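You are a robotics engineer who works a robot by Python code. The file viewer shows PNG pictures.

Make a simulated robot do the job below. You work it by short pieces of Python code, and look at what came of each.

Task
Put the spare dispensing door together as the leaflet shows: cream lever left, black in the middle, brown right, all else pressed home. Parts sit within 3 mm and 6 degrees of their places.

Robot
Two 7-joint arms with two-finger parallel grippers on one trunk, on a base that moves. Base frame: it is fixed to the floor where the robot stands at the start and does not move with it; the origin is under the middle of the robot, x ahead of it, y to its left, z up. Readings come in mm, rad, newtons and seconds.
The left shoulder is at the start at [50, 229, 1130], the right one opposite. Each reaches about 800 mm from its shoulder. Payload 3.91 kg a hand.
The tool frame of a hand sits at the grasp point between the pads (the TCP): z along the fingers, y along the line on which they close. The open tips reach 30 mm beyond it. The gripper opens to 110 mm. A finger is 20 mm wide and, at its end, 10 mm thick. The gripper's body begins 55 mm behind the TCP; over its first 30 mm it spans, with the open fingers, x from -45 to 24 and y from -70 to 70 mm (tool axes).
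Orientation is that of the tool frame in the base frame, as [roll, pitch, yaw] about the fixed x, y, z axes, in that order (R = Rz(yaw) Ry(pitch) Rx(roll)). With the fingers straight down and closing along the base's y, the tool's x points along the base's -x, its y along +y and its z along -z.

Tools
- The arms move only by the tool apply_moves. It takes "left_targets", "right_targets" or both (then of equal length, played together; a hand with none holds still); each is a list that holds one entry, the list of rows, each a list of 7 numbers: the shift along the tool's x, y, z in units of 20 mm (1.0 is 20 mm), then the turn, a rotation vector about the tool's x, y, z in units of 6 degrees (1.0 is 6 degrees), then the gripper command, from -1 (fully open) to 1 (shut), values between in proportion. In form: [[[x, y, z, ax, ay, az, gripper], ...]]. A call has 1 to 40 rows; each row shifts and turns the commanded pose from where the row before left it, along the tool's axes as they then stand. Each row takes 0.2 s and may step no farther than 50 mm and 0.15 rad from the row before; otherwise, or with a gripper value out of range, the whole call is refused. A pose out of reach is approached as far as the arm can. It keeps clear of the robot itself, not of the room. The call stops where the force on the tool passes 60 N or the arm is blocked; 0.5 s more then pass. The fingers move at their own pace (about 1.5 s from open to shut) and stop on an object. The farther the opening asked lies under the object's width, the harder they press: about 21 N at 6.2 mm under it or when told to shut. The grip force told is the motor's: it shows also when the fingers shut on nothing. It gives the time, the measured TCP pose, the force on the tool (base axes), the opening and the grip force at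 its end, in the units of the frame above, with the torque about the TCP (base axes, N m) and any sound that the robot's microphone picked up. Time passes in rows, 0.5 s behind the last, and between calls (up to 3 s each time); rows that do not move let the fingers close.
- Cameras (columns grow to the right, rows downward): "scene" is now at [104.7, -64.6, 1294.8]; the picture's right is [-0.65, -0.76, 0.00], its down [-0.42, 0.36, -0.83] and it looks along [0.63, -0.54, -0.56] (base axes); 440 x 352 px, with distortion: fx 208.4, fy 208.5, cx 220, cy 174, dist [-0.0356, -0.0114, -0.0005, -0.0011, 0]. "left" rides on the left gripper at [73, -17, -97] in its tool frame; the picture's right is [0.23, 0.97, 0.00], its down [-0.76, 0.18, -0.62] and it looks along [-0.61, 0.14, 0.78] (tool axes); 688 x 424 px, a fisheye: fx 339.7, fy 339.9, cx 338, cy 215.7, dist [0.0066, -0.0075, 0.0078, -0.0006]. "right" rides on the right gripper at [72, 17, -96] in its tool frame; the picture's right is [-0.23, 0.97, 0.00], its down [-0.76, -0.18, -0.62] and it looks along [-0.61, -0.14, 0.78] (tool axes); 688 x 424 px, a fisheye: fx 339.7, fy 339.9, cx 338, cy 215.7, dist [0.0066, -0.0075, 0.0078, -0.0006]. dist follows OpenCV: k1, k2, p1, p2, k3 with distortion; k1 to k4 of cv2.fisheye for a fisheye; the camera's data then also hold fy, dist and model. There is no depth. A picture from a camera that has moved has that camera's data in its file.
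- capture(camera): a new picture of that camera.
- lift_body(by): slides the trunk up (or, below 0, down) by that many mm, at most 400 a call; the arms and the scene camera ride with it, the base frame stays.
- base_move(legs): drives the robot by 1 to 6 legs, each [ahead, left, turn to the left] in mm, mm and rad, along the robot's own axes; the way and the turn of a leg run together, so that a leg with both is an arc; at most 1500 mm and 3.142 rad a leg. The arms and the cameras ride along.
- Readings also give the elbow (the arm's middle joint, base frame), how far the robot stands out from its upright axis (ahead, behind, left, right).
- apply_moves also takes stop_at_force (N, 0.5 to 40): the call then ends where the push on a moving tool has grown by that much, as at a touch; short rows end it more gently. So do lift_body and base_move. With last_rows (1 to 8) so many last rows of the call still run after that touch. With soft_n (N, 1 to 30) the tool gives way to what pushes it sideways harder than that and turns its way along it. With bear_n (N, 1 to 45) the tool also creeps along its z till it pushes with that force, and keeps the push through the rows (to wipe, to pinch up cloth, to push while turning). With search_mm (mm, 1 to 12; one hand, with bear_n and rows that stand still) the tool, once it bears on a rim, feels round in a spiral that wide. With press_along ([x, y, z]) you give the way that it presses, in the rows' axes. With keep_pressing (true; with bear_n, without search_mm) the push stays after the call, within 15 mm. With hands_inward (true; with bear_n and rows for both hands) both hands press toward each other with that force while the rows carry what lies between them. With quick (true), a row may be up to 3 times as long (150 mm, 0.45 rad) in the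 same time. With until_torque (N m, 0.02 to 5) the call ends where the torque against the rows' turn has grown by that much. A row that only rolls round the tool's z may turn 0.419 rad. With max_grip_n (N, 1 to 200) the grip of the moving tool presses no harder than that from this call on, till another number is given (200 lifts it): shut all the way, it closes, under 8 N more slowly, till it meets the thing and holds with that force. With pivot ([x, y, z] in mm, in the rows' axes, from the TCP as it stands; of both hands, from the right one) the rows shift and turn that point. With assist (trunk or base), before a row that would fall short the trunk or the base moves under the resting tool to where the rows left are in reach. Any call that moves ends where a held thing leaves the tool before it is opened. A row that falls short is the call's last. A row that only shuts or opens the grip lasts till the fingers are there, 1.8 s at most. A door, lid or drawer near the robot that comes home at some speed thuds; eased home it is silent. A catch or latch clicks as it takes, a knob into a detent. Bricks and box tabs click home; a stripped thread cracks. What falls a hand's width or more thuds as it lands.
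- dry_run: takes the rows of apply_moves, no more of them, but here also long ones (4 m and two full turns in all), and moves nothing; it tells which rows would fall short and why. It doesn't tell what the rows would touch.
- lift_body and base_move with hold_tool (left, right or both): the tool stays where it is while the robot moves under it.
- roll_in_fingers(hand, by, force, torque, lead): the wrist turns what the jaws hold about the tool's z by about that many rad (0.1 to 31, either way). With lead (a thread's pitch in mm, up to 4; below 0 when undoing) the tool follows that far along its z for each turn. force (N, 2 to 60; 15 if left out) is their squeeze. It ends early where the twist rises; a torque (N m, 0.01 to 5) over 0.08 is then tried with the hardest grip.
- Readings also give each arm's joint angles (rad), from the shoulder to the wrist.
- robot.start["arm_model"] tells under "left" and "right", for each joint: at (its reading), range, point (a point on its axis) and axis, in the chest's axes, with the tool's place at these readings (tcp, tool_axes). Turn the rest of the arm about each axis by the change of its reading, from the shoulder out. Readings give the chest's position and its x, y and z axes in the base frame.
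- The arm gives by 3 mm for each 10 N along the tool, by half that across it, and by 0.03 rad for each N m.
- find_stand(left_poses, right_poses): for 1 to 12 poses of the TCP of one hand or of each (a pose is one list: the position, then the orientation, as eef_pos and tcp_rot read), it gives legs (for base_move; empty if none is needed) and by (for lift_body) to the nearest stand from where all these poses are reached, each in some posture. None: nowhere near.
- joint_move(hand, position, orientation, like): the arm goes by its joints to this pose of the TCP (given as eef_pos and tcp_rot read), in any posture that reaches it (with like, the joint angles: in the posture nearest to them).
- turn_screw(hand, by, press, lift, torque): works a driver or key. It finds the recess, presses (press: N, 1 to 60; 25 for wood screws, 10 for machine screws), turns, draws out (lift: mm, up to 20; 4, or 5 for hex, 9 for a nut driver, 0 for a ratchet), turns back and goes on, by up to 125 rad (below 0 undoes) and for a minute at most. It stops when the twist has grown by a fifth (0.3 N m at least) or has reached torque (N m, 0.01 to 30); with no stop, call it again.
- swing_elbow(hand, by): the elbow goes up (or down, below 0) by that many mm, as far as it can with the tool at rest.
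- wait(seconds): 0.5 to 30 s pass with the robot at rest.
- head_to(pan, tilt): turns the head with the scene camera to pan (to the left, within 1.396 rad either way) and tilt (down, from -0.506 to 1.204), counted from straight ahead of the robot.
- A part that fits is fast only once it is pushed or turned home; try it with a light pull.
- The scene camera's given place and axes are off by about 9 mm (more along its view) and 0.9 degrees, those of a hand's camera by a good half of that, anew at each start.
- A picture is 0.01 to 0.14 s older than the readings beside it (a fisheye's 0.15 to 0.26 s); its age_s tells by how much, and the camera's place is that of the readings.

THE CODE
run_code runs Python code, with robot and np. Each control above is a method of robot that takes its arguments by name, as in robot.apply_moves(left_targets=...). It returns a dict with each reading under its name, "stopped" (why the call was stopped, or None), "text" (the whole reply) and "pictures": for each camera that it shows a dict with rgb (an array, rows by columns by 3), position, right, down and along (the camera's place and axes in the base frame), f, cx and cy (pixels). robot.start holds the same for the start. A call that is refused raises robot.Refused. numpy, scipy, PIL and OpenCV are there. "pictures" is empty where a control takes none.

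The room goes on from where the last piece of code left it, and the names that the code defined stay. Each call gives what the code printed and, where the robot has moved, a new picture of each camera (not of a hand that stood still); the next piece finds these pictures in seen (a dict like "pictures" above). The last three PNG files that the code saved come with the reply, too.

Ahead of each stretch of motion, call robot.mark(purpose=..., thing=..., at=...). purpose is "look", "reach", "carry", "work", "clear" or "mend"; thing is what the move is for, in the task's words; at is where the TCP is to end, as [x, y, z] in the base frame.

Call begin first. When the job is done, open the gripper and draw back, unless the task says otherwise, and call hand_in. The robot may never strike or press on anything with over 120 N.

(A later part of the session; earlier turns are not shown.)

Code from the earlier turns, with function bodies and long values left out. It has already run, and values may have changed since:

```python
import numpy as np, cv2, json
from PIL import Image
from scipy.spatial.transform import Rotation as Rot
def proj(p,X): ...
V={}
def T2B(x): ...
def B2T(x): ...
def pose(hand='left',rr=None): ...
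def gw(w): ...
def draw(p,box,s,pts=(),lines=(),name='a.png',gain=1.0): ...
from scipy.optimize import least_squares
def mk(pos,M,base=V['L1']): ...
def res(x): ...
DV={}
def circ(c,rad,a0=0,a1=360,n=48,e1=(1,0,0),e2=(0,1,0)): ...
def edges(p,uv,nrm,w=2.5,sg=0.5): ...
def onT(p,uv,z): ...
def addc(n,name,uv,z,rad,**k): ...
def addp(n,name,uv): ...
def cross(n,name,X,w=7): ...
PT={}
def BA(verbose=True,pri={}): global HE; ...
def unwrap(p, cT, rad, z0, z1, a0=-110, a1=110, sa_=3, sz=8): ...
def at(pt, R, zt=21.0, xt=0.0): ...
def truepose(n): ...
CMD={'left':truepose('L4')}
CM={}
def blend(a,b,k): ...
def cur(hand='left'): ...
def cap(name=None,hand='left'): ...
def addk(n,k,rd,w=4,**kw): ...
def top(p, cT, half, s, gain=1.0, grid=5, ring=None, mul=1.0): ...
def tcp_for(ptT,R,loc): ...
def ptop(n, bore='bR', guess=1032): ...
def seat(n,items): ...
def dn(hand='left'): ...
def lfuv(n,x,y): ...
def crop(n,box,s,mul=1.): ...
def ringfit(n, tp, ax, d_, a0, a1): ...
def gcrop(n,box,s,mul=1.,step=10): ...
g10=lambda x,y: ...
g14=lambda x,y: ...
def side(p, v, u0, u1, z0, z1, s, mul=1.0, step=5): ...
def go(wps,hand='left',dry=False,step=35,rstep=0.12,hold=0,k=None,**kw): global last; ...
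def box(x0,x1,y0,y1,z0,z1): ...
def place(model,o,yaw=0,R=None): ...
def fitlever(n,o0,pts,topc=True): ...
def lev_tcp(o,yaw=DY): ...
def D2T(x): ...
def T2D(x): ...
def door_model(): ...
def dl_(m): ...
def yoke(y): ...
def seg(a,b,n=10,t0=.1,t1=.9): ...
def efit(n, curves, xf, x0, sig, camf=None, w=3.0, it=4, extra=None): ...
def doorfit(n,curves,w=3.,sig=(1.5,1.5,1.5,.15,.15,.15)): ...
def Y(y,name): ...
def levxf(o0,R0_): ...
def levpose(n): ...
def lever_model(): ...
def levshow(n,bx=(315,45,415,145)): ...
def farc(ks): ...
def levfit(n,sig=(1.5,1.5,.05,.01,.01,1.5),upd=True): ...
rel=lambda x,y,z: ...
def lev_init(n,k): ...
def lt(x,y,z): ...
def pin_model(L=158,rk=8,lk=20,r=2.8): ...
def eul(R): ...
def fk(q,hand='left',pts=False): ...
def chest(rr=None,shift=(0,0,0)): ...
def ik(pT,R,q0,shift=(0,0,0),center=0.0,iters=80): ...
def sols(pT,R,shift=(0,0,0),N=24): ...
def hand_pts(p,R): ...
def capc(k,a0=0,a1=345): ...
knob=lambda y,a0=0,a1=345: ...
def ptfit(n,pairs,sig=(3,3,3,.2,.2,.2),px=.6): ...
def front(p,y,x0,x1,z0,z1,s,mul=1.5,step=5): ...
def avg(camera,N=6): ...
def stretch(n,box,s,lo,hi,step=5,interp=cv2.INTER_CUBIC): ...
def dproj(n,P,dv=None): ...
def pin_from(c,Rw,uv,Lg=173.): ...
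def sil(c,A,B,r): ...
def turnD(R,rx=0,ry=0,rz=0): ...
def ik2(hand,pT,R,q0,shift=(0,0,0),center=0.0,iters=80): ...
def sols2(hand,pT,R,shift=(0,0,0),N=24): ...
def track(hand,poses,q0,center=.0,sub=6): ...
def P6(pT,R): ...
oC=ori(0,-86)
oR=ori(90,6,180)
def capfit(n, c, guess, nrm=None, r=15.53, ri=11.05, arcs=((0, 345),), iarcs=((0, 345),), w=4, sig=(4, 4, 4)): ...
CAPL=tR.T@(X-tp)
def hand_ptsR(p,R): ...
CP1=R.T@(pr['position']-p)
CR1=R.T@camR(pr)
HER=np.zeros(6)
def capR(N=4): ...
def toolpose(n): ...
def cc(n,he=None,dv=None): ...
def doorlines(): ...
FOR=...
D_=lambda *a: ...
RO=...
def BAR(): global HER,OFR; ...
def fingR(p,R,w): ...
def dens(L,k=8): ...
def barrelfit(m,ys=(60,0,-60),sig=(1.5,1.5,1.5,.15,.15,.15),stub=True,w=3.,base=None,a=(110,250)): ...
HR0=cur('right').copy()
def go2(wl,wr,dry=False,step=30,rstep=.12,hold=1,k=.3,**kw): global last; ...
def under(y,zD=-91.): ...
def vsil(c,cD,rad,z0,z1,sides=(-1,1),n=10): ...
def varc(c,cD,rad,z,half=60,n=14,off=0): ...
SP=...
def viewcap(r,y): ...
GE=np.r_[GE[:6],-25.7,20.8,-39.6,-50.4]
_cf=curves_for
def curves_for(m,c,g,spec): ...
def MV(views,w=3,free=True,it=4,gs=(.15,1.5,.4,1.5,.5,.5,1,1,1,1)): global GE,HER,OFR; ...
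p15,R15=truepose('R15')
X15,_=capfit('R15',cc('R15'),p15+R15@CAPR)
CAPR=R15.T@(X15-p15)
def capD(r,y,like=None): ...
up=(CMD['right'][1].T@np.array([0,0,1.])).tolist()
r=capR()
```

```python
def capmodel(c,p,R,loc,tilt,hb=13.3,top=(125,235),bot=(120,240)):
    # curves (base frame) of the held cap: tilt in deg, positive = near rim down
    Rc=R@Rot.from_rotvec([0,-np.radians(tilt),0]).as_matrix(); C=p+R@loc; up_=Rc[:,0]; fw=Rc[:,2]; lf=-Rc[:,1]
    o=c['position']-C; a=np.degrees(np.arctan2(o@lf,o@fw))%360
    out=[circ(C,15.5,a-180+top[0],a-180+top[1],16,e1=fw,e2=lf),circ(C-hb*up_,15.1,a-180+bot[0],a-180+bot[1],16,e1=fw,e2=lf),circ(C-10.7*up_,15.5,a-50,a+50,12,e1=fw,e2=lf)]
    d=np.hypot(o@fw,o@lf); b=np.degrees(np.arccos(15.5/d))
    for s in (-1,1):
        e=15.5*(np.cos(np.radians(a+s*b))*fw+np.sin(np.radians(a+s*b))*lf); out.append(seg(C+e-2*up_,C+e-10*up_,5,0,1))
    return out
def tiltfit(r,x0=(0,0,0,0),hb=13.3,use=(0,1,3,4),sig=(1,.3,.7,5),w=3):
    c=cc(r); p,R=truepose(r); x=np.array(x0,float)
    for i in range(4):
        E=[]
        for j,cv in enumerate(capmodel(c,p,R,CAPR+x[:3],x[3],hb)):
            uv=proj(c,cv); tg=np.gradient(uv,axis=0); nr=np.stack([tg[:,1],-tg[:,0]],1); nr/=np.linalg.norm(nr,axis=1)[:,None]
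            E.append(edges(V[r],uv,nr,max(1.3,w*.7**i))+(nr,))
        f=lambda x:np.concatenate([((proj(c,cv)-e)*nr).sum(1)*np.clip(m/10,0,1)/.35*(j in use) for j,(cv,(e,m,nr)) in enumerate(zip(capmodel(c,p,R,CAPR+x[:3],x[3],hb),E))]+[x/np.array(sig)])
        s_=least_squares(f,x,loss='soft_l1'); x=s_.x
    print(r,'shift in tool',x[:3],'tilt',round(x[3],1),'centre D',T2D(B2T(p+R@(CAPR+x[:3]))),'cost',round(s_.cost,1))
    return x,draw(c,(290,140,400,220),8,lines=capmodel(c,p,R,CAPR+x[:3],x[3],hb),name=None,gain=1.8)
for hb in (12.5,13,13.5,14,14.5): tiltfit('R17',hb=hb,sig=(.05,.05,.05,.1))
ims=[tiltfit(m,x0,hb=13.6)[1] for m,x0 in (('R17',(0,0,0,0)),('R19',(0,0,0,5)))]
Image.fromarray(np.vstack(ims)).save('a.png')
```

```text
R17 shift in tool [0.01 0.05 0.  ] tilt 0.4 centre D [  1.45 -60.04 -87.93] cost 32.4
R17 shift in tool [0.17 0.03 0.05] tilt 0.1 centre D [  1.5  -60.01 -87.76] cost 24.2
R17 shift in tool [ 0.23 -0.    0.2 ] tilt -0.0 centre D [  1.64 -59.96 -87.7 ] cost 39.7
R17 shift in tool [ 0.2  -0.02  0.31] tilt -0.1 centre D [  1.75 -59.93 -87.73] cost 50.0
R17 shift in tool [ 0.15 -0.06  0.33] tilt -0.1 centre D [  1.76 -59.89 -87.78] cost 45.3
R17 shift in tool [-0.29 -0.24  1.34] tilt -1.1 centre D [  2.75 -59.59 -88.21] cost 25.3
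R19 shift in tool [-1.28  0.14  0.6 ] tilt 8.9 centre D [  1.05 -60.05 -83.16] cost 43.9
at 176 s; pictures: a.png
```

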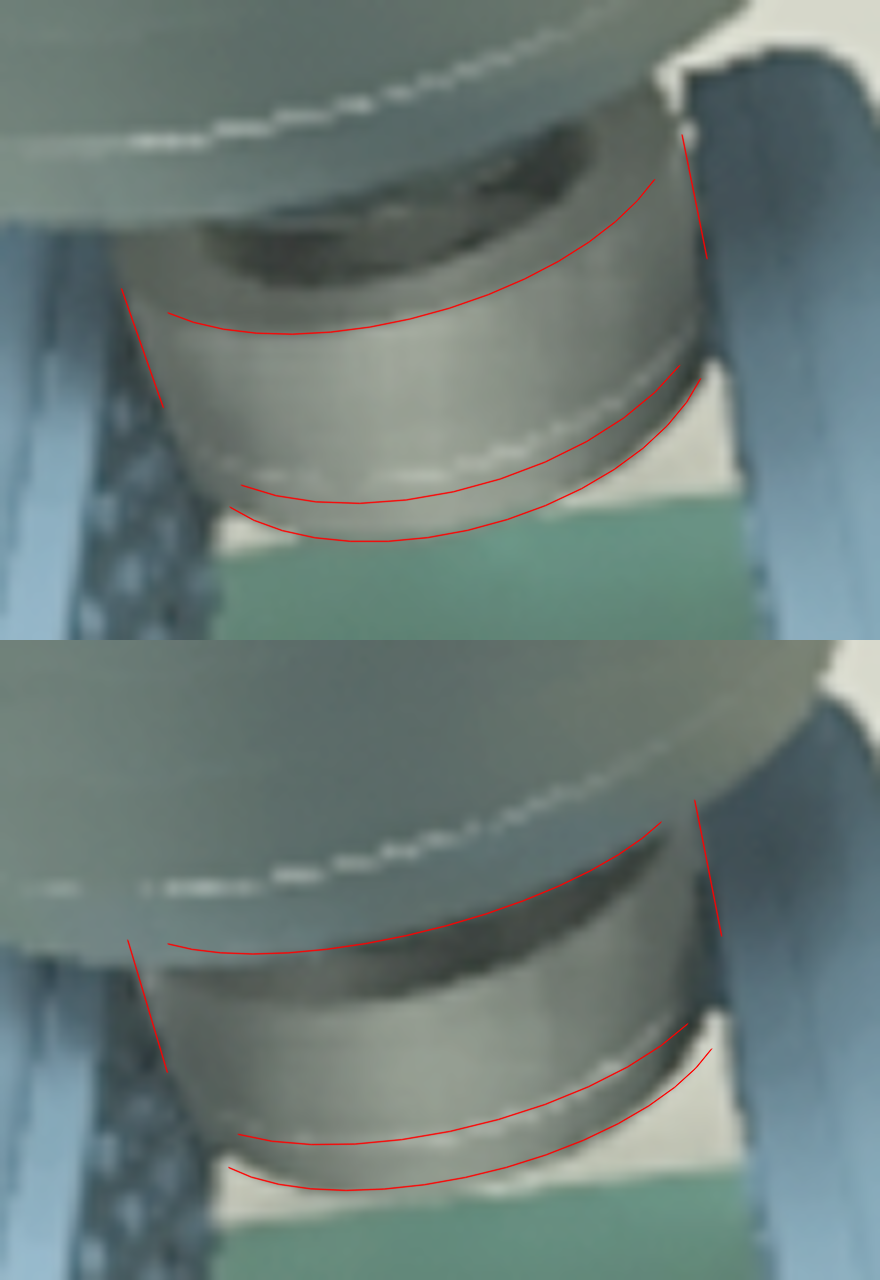

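```python
ims=[tiltfit(m,x0,hb=12.9,w=2.5)[1] for m,x0 in (('R18',(0,0,0,0)),('R19',(0,0,0,-6)))]
tiltfit('R19',(0,0,0,-6),hb=12.9,w=2.5,sig=(.4,.3,.4,10))
tiltfit('R19',(0,0,0,-6),hb=12.9,w=2.5,sig=(2,.3,2,10))
Image.fromarray(np.vstack(ims)).save('a.png')
```

```text
R18 shift in tool [-0.73 -0.11  0.67] tilt 1.8 centre D [  3.03 -59.71 -84.56] cost 15.5
R19 shift in tool [-0.63  0.07 -0.33] tilt -3.6 centre D [  0.12 -60.09 -82.52] cost 16.6
R19 shift in tool [-0.58  0.08 -0.38] tilt -3.7 centre D [  0.07 -60.11 -82.47] cost 17.4
R19 shift in tool [-0.56  0.08 -0.41] tilt -3.7 centre D [  0.04 -60.11 -82.46] cost 16.3
at 176 s; pictures: a.png
```

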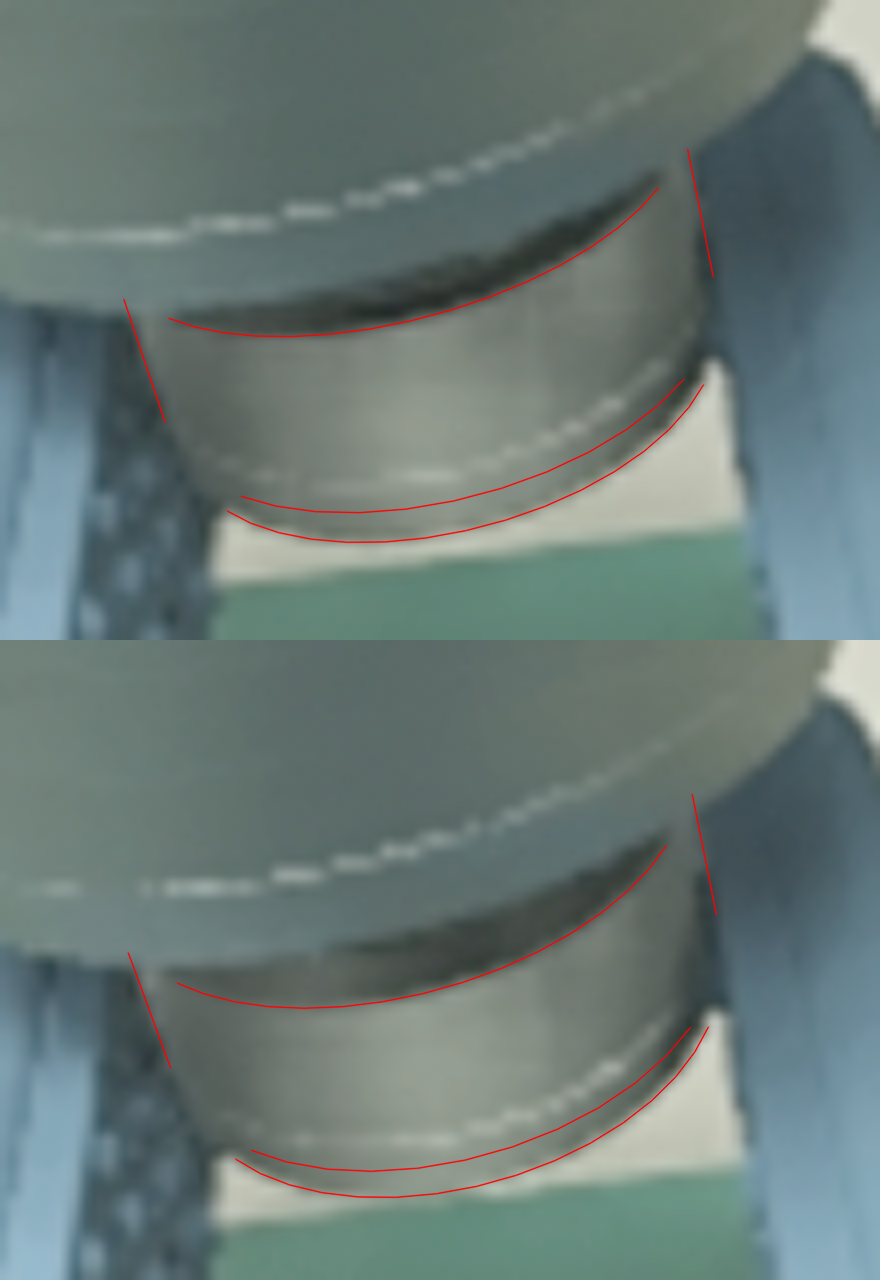

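```python
go([(None,None,None)],hand='right',k=0,hold=6,bear_n=11,press_along=up)
r=capR(); capD(r,-60,'R19'); x,im=tiltfit(r,(-.6,0,0,-4),hb=12.9,w=2.5); Image.fromarray(im).save('c.png'); viewcap(r,-60)
```

```text
t 177.7 stop: None | T [ 131.36 -226.44  910.8 ] z [0.995, 0.103, -0.006] y [0.103, -0.995, -0.001] | F(T) [ 0.54 -2.95 -9.  ] M [-0.01  0.18 -0.03] w 30.0 gf 21.2
   > right joints allow a turn about the tool's z of: [2.443, -5.061]
   > heard: snap
   err [-0.91 -1.69  6.2 ] [-0.02  0.38 -0.14] q [0.026, 0.888, -0.602, 2.157, 2.297, 0.723, 1.56] 7 rows
R20 tool [ 131.49 -225.51  910.72] cmd [ 131.36 -226.44  910.8 ]
R20 [ 0.75 -0.09 -0.01 -0.06 -0.4   0.18] [0.1, 0.5, 0.3, -0.6, -0.0, -0.1, 0.0, 0.3, -0.3, 0.1, -0.1, 0.1, 0.2, -0.1, 0.0, -0.0, -0.0, -0.1]
cap top in D, less the stub axis [  0.18   0.06 -75.67]
R20 shift in tool [-0.02  0.05 -1.18] tilt -2.6 centre D [ -1.   -60.19 -75.7 ] cost 20.3
at 178 s; pictures: scene, right, c.png, b.png, a.png
```

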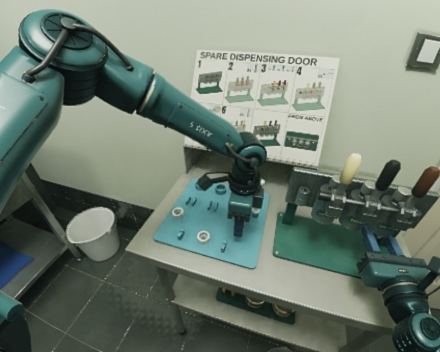

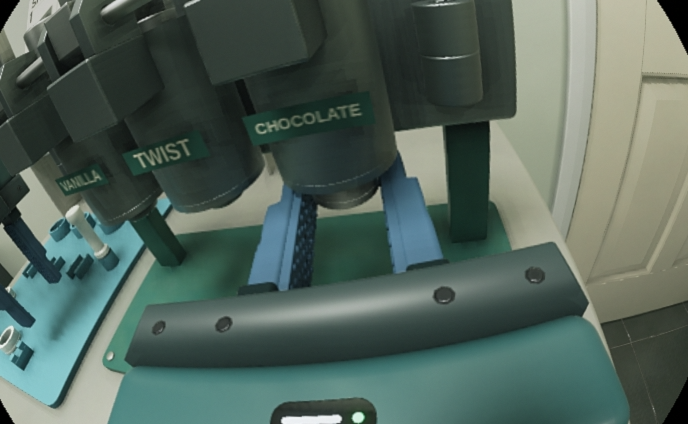

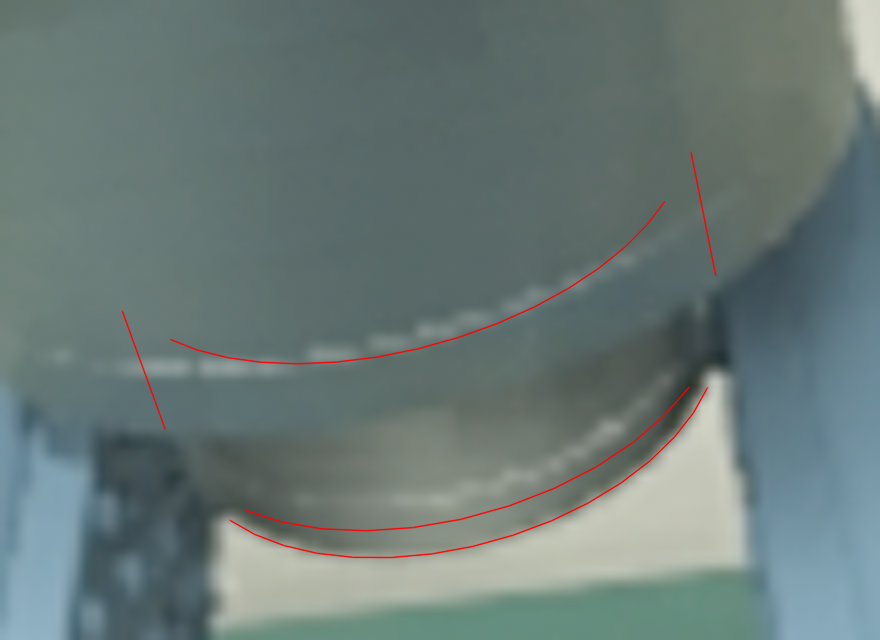

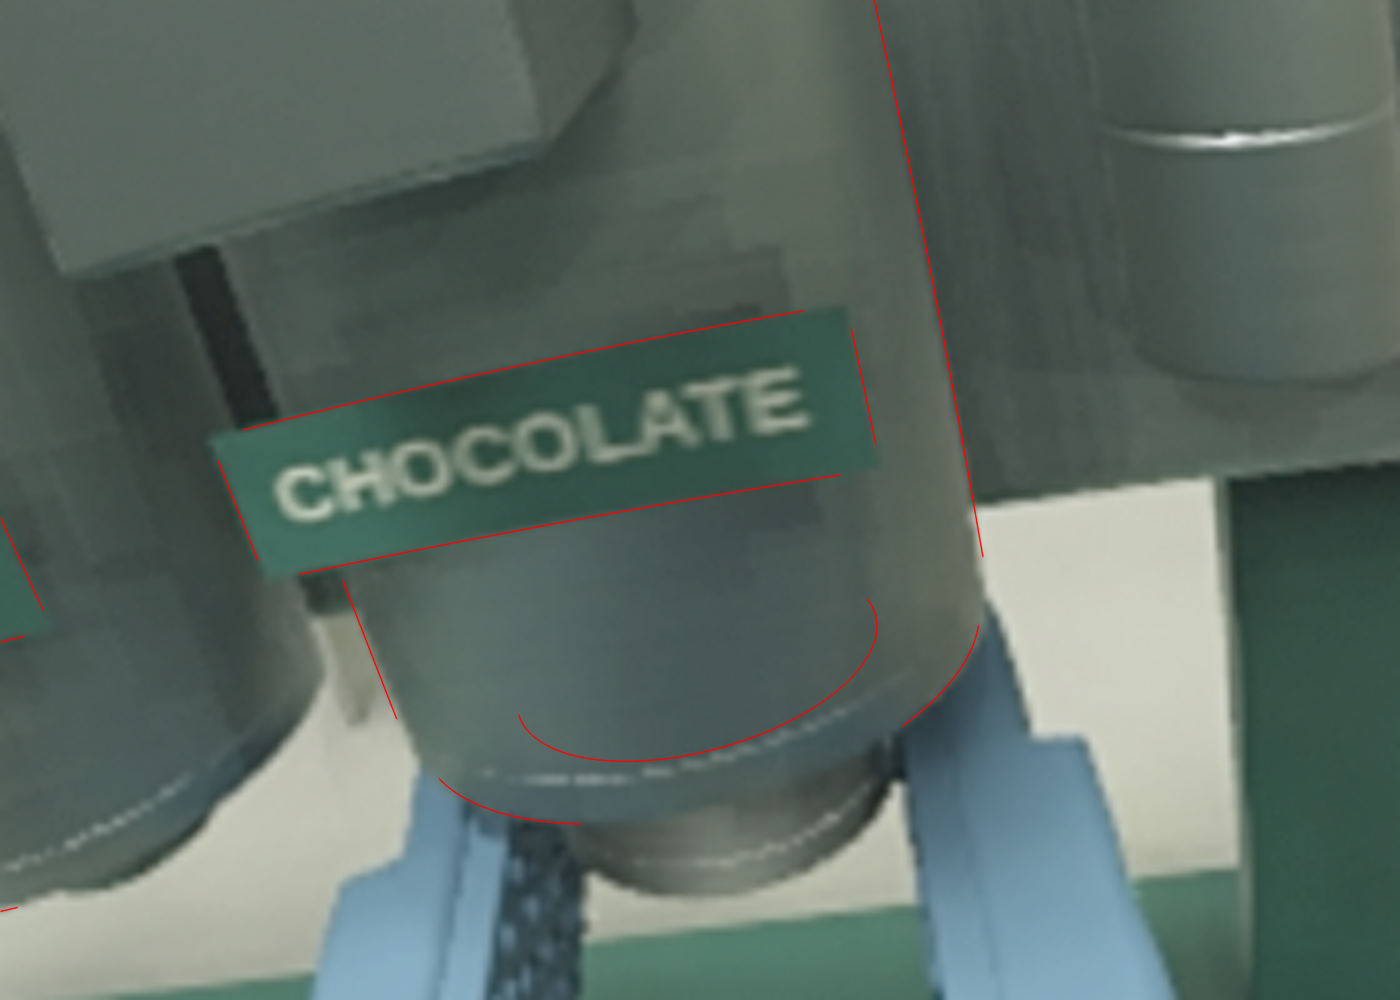

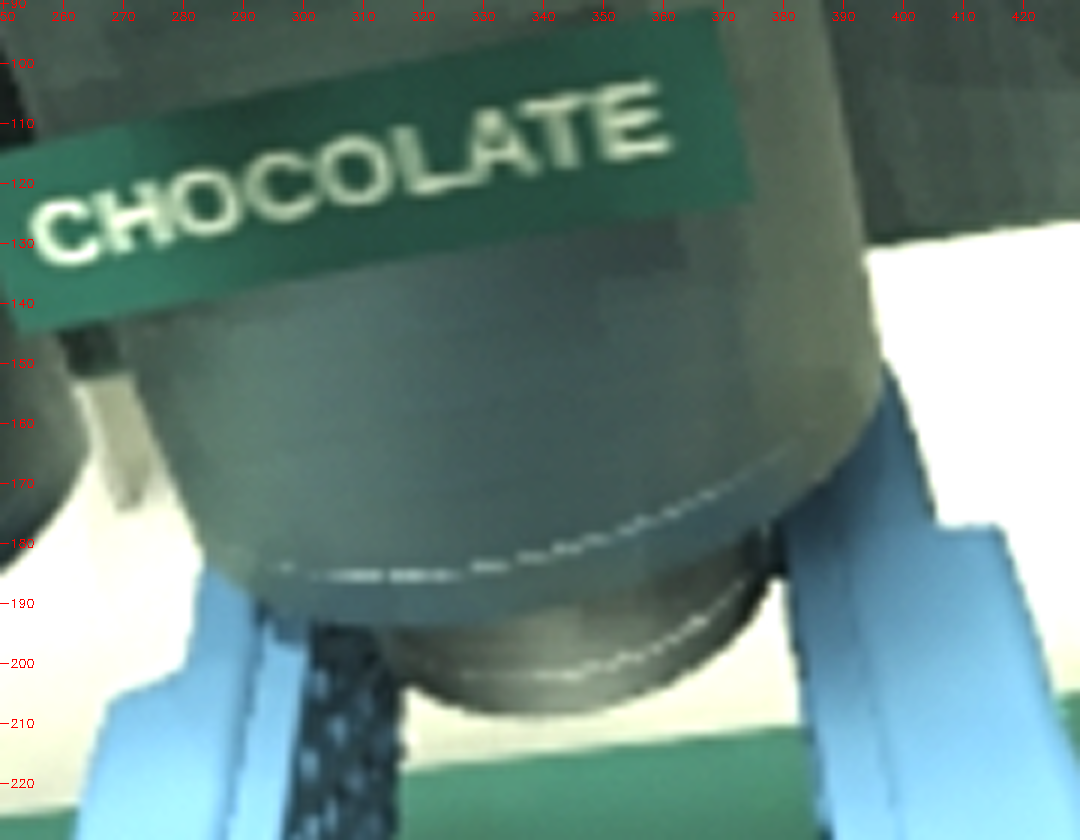

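```python
go([(None,None,None)],hand='right',k=0,hold=3,bear_n=15,press_along=up)
r=capR(); capD(r,-60,'R20'); x,im=tiltfit(r,(-.6,0,0,-2),hb=12.9,w=2.5,use=(1,)); Image.fromarray(im).save('c.png')
c0_=cur('right')
robot.mark(purpose='clear',thing='cap',at=T2B(rel(-60,12,-14)).tolist())
go([(rel(0,0,-1.5),None,gw(40),.5),(rel(-4,0,-8),None,gw(42),4),(rel(-30,2,-14),None,gw(46),14),(rel(-58,14,-16),None,gw(48),16)],hand='right',k=.5,hold=1)
r=capR(); DV[r]=OFR.copy()
SP[r]=[('arc',-60,(12,-58)),('arc',-60,(12,60)),('sil',-60,(1,-45,-71)),('arc',0,(20,-48)),('stub',0,(60,0)),('arc',60,(20,-48))]+[('lab',y,'tblr') for y in (60,0,-60)]
MV([r],free=False,w=5,it=5)
def seated(r,ys):
    c=cc(r); L=[]
    for y in ys:
        cD=(GE[4],y+GE[5]); L+=[T2B(D2T(a)) for a in [varc(c,cD,15.1,GE[1]-12.9,half=70)]+vsil(c,cD,15.5,GE[1]-3,GE[1]-11)]
    return L
draw(cc(r),(230,40,450,160),6,lines=seated(r,[-60]),name='a.png',gain=1.6); Image.fromarray(gcrop(r,(230,40,450,160),6,1.5)).save('b.png')
```

```text
t 178.7 stop: None | T [ 131.61 -224.46  911.7 ] z [0.995, 0.103, -0.013] y [0.103, -0.995, -0.001] | F(T) [ -1.05  -1.51 -17.7 ] M [-0.04  0.36 -0.05] w 30.0 gf 21.4
   > right joints allow a turn about the tool's z of: [2.443, -5.061]
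   err [0.25 1.98 0.9 ] [-0.05  0.78 -0.14] q [0.031, 0.895, -0.604, 2.168, 2.316, 0.728, 1.548] 4 rows
R21 tool [ 131.14 -224.74  911.93] cmd [ 131.61 -224.46  911.7 ]
R21 [ 0.82 -0.96  0.07 -0.07 -0.45  0.13] [0.2, 0.3, 0.5, -0.8, -0.0, -0.1, 0.1, 0.1, 0.3, 0.1, -0.1, 0.0, 0.1, -0.2, 0.0, -0.2, 0.0, 0.2]
cap top in D, less the stub axis [  0.12  -0.03 -74.51]
R21 shift in tool [-0.77 -0.   -0.21] tilt -3.3 centre D [ -0.11 -60.12 -75.28] cost 2.1
t 181.4 stop: None | T [  72.5  -210.73  900.3 ] z [0.994, 0.108, -0.002] y [0.108, -0.994, 0.003] | F(T) [-0.42 -0.48  0.5 ] M [ 0.02  0.   -0.04] w 48.3 gf 0.0
   > right joints allow a turn about the tool's z of: [2.443, -4.887]
   err [-1.22 -0.69  4.6 ] [-0.22  0.15  0.13] q [-0.175, 0.895, -0.59, 2.276, 2.108, 0.784, 1.618] 10 rows
R22 tool [  73.09 -211.18  900.16] cmd [  73.11 -210.38  898.  ]
R22 [ 0.47 -0.49 -0.18 -0.02 -0.11  0.11] [0.1, 0.0, 0.0, -0.1, -0.0, -0.0, 0.1, 0.0, 0.0, -0.3, 0.0, 0.0, 0.2, -0.1, -0.0, -0.1, -0.1, -0.1]
at 181 s; pictures: scene, right, c.png, a.png, b.png
```

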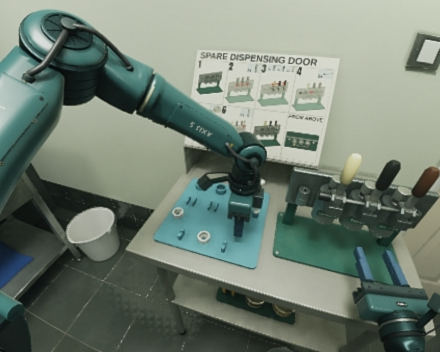

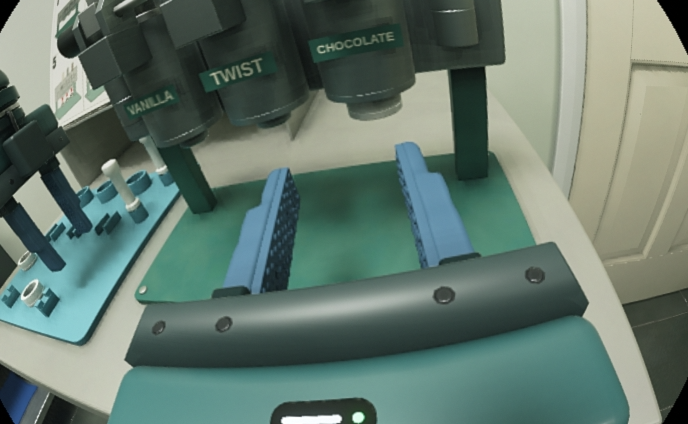

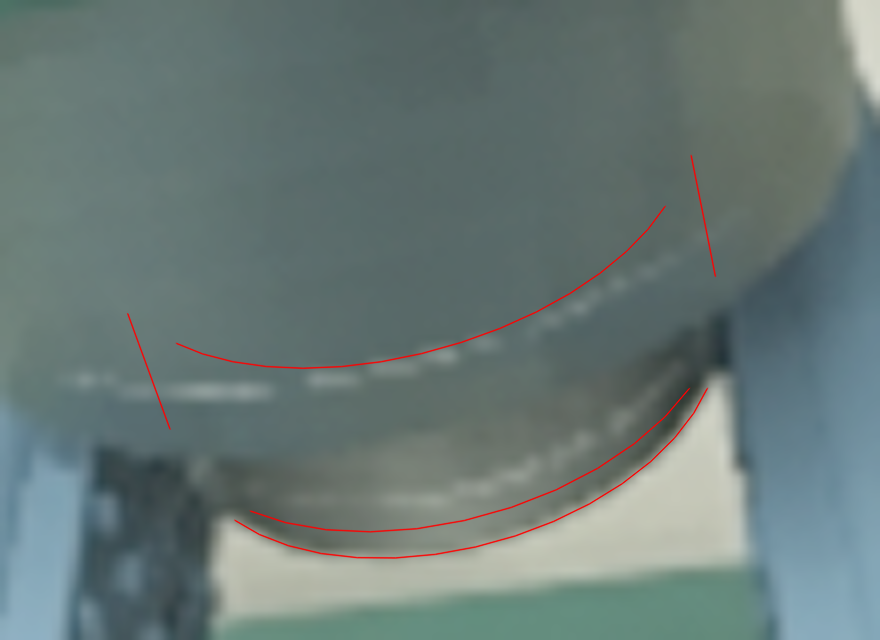

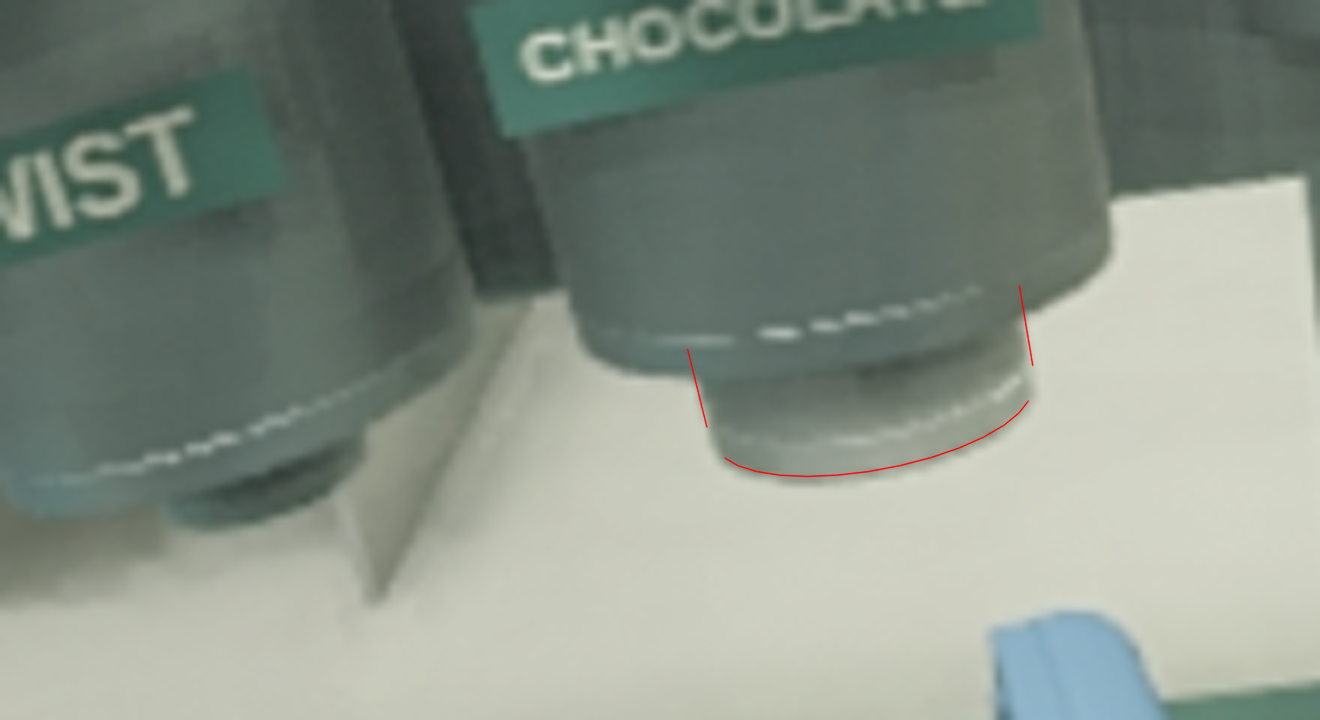

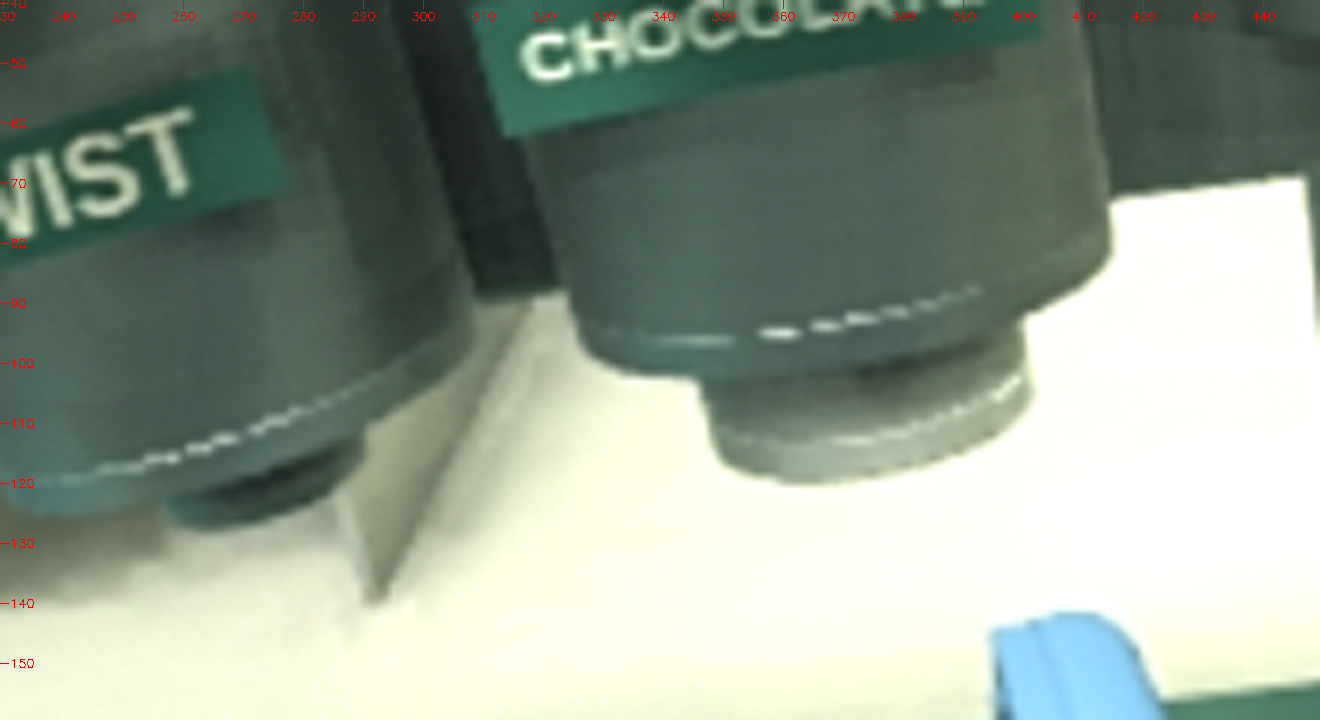

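```python
Image.fromarray(gcrop(r,(0,230,100,330),8,1.)).save('a.png')
sc=avg('scene',4); V['S3']=sc
for k,uv in (('cap3',(177.5,211.3)),('new',(203.2,235.2))): print(k,onT(sc,uv,840.4))
print(PT['cap3']); print(onT(cc(r),(30.5,290.5),840.4))
Image.fromarray(gcrop('S3',(140,160,290,280),8,1.)).save('s.png')
```

```text
cap3 [127.26 279.55 840.4 ]
new [ 73.45 178.49 840.4 ]
[134.25 261.83 840.4 ]
[ 75.89 152.75 840.4 ]
at 181 s; pictures: a.png, s.png
```

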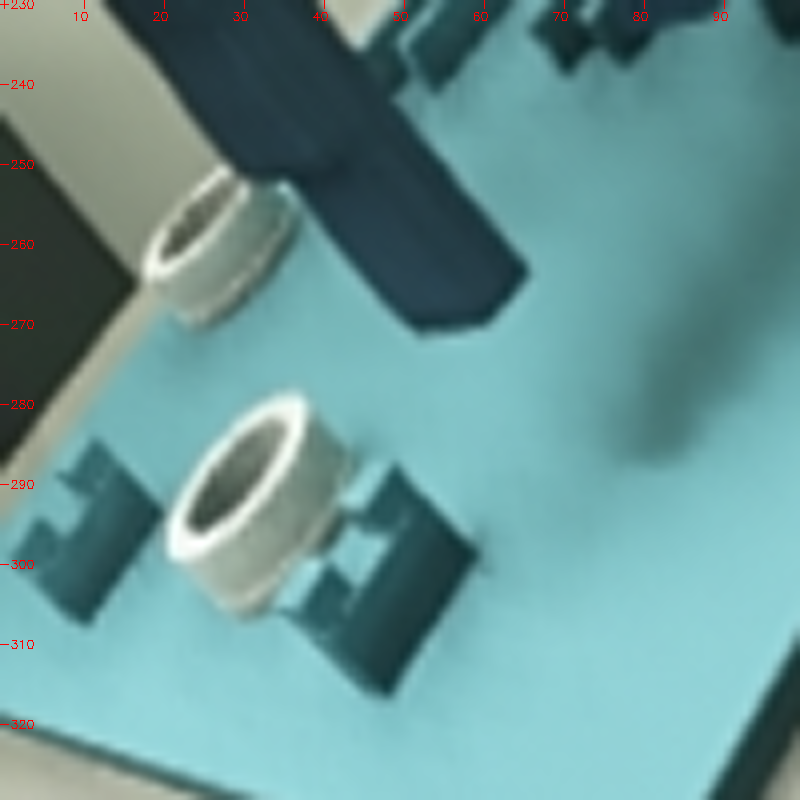

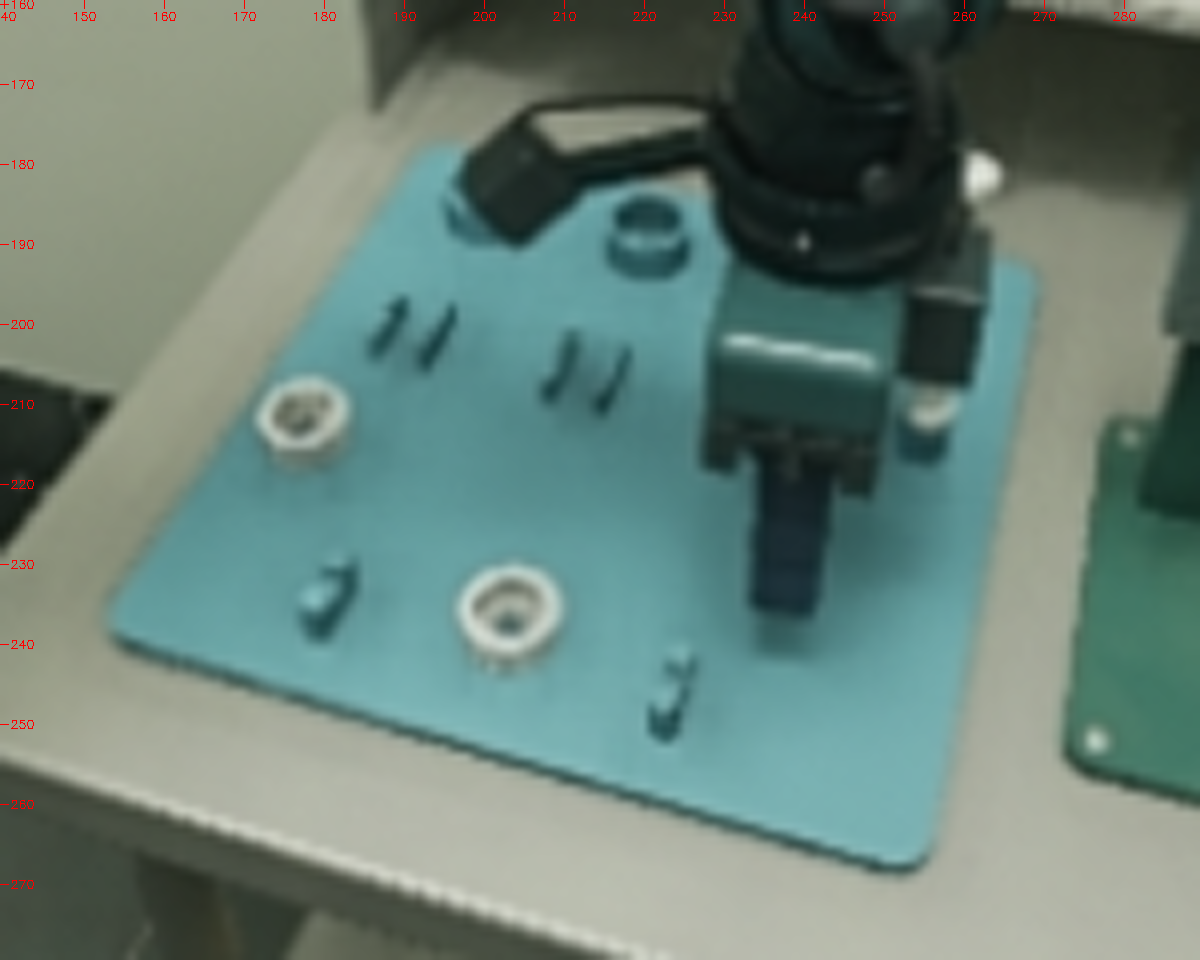

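```python
PT['cap2old']=PT['cap2'].copy(); a=onT(cc(r),(29.3,289.),840.4); print(a)
PT['cap2']=np.array([78.5,159.5,840.4])
CMD['right']=(pose('right')[0],CMD['right'][1])
hv=PT['cap2']+[0,0,48]
wl=[(hv+[8,-16,4],oC,None,16),(hv,None,None,8)]
wr=[((66,-120,895),oR,gw(50),32),(HR0+[0,-16,-.6],None,None,32),(HR0+[0,0,-.6],None,None,10)]
robot.mark(purpose='reach',thing='cap',at=T2B(PT['cap2']+[0,0,21]).tolist())
go2(wl,wr,dry=True); go2(wl,wr)
n=cap(); CM.pop(n,None); V[n]=avg('left',3)
draw(cc(n),(0,0,688,424),2,lines=[T2B(circ(PT[k],15.53)) for k in ('cap2','cap3')]+[T2B(circ(PT[k],9)) for k in ('plugF','plugB')],name='a.png')
```

```text
[ 77.82 159.12 840.4 ]
10 rows [8, 9] every row is in reach
t 183.6 stop: None | T [ 78.26 160.91 887.9 ] z [-0.001, -0.002, -1.0] y [0.997, 0.075, -0.002] | F(T) [-0.11  0.59 -0.5 ] M [ 0.03 -0.   -0.03] w 43.6 gf 0.1
   > left joints allow a turn about the tool's z of: [5.76, -0.349]
   > right joints allow a turn about the tool's z of: [0.0, -5.061]
   err [-0.24  1.41 -0.5 ] [-0.12  0.08  0.31] q [2.019, 0.524, -2.32, 1.885, -1.307, 0.99, 2.768]
t 183.6 stop: None | T [ 65.68   6.06 897.2 ] z [0.995, 0.098, -0.001] y [0.098, -0.995, 0.003] | F(T) [ 0.47 -0.32 -0.2 ] M [-0.01  0.02  0.02] w 50.4 gf 0.1
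   > left joints allow a turn about the tool's z of: [5.76, -0.349]
   > right joints allow a turn about the tool's z of: [0.0, -5.061]
   err [-0.74  0.23  4.34] [-0.15  0.04 -0.36] q [0.07, 0.202, -1.011, 2.016, 1.944, 1.012, 1.206]
L56 tool [ 78.28 159.82 888.11] cmd [ 78.43 159.92 888.25]
at 184 s; pictures: scene, right, left, a.png
```

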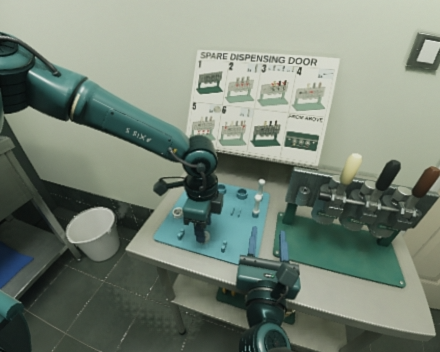

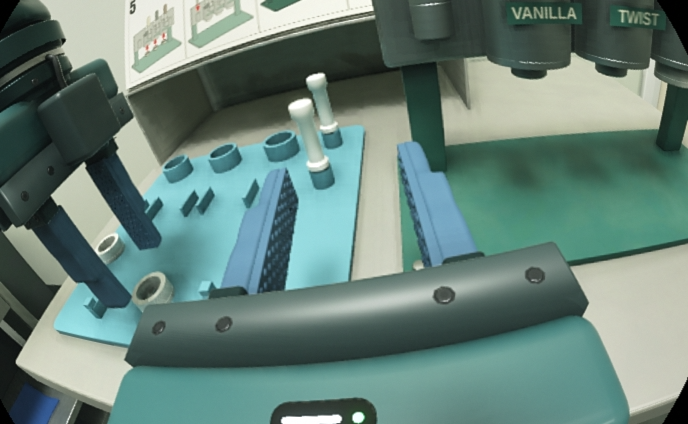

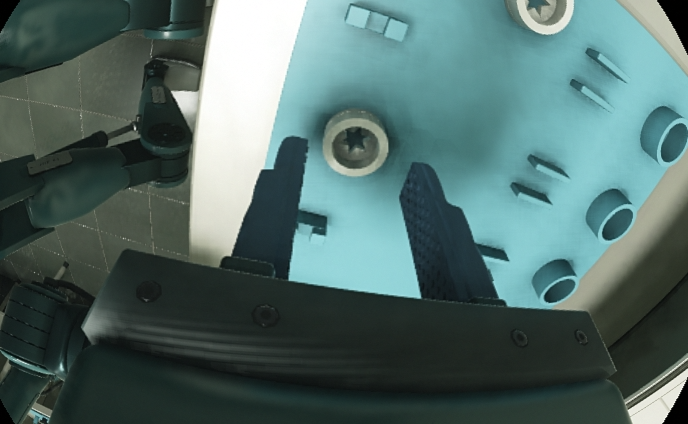

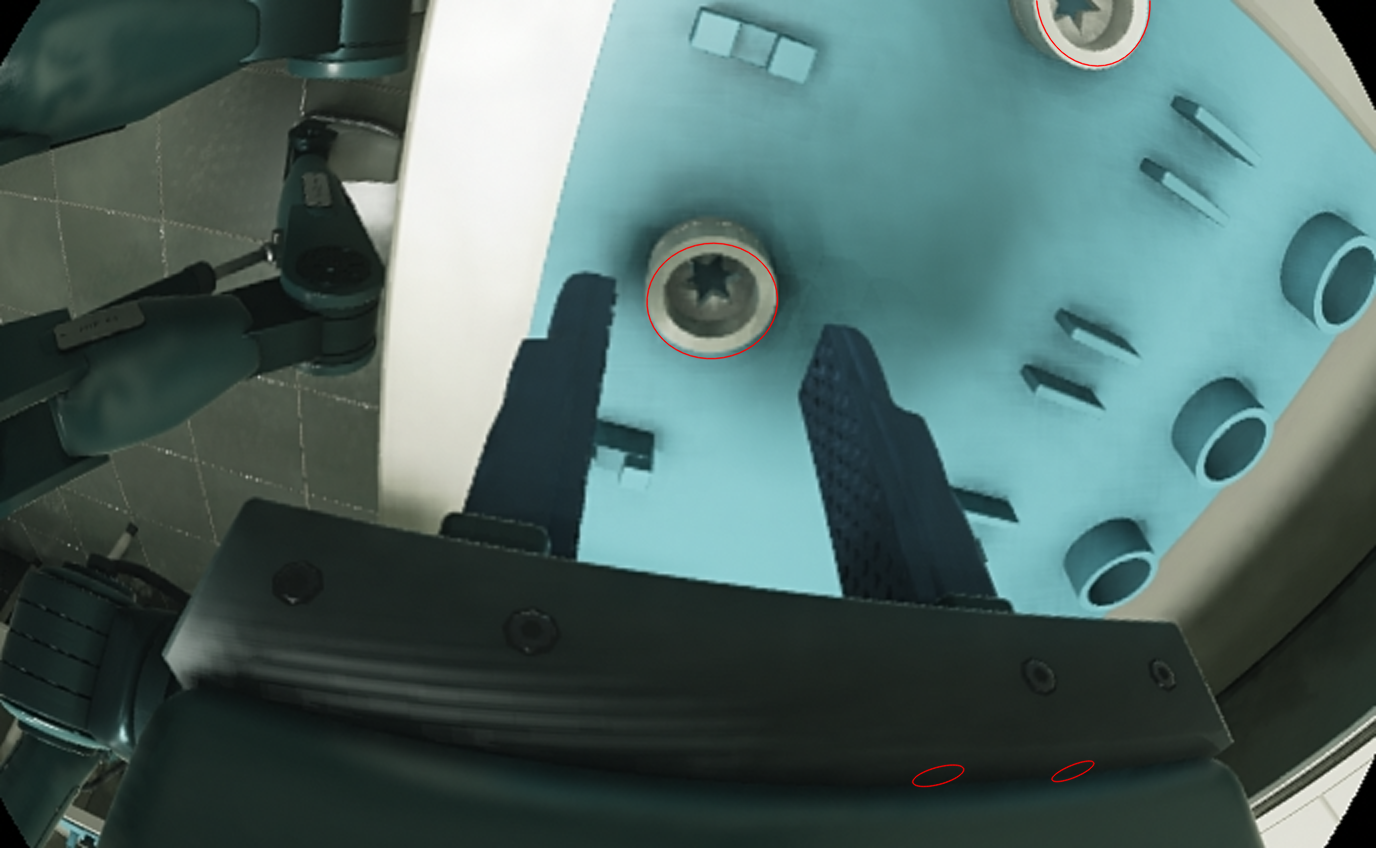

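```python
CMD['right']=(pose('right')[0],CMD['right'][1])
def pickcap(n,k):
    global CAPL,c0_
    tp,tR=toolpose(n); X,L=capfit(n,cc(n),T2B(PT[k]),w=6); loc=tR.T@(X-tp); print('cap',B2T(X),'in tool',loc)
    assert abs(loc[0])<6 and abs(loc[1])<5 and 44<loc[2]<52
    c0_=cur(); dlt=B2T(X)+[0,0,21]-B2T(tp); print(dlt)
    go([(c0_+dlt*[1,1,.45],None,gw(42),13),(c0_+dlt*[1,1,.85],None,None,11),(c0_+dlt,None,None,5)],k=0,hold=1)
    go([(None,None,1.0)],k=0)
    m=cap(); CM.pop(m,None); V[m]=avg('left',3); tp,tR=toolpose(m)
    X,L=capfit(m,cc(m),tp+tR@[0,0,21.],arcs=((20,150),(210,340)),iarcs=((30,150),(220,320))); CAPL=tR.T@(X-tp); print('cap in left tool',CAPL)
    draw(cc(m),(280,110,450,240),6,lines=L,name='a.png',gain=1.8)
    return m
n=pickcap(n,'cap2')
```

```text
L56 efit [-0.66  2.34  1.33] res [-0.2, 0.2]
cap [ 77.43 161.68 841.73] in tool [ 2.04 -0.52 46.23]
[ -0.7    1.97 -25.23]
t 184.5 stop: None | T [ 75.82 161.99 864.5 ] z [-0.001, -0.002, -1.0] y [0.997, 0.075, -0.002] | F(T) [-0.01 -0.51 -1.2 ] M [-0.01 -0.01  0.  ] w 41.6 gf 0.1
   > left joints allow a turn about the tool's z of: [5.76, -0.175]
   err [-1.9   0.1   1.48] [-0.08  0.06  0.22] q [1.923, 0.548, -2.279, 1.876, -1.401, 0.998, 2.801] 4 rows
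t 185.3 stop: None | T [ 75.71 162.07 864.4 ] z [-0.001, -0.002, -1.0] y [0.997, 0.075, -0.002] | F(T) [-0.38 -0.17  0.  ] M [ 0.   -0.02 -0.01] w 30.2 gf 21.0
   > left joints allow a turn about the tool's z of: [5.76, -0.175]
   err [-2.02  0.18  1.38] [-0.08  0.06  0.22] q [1.923, 0.548, -2.279, 1.876, -1.401, 0.998, 2.803] 1 rows
L57 tool [ 76.92 161.67 863.57] cmd [ 77.72 161.9  863.02]
L57 efit [-0.7   0.14 -1.16] res [-0.2, -0.2, 0.4, 0.3]
cap in left tool [ 0.06 -0.71 22.16]
at 185 s; pictures: scene, right, left, a.png
```

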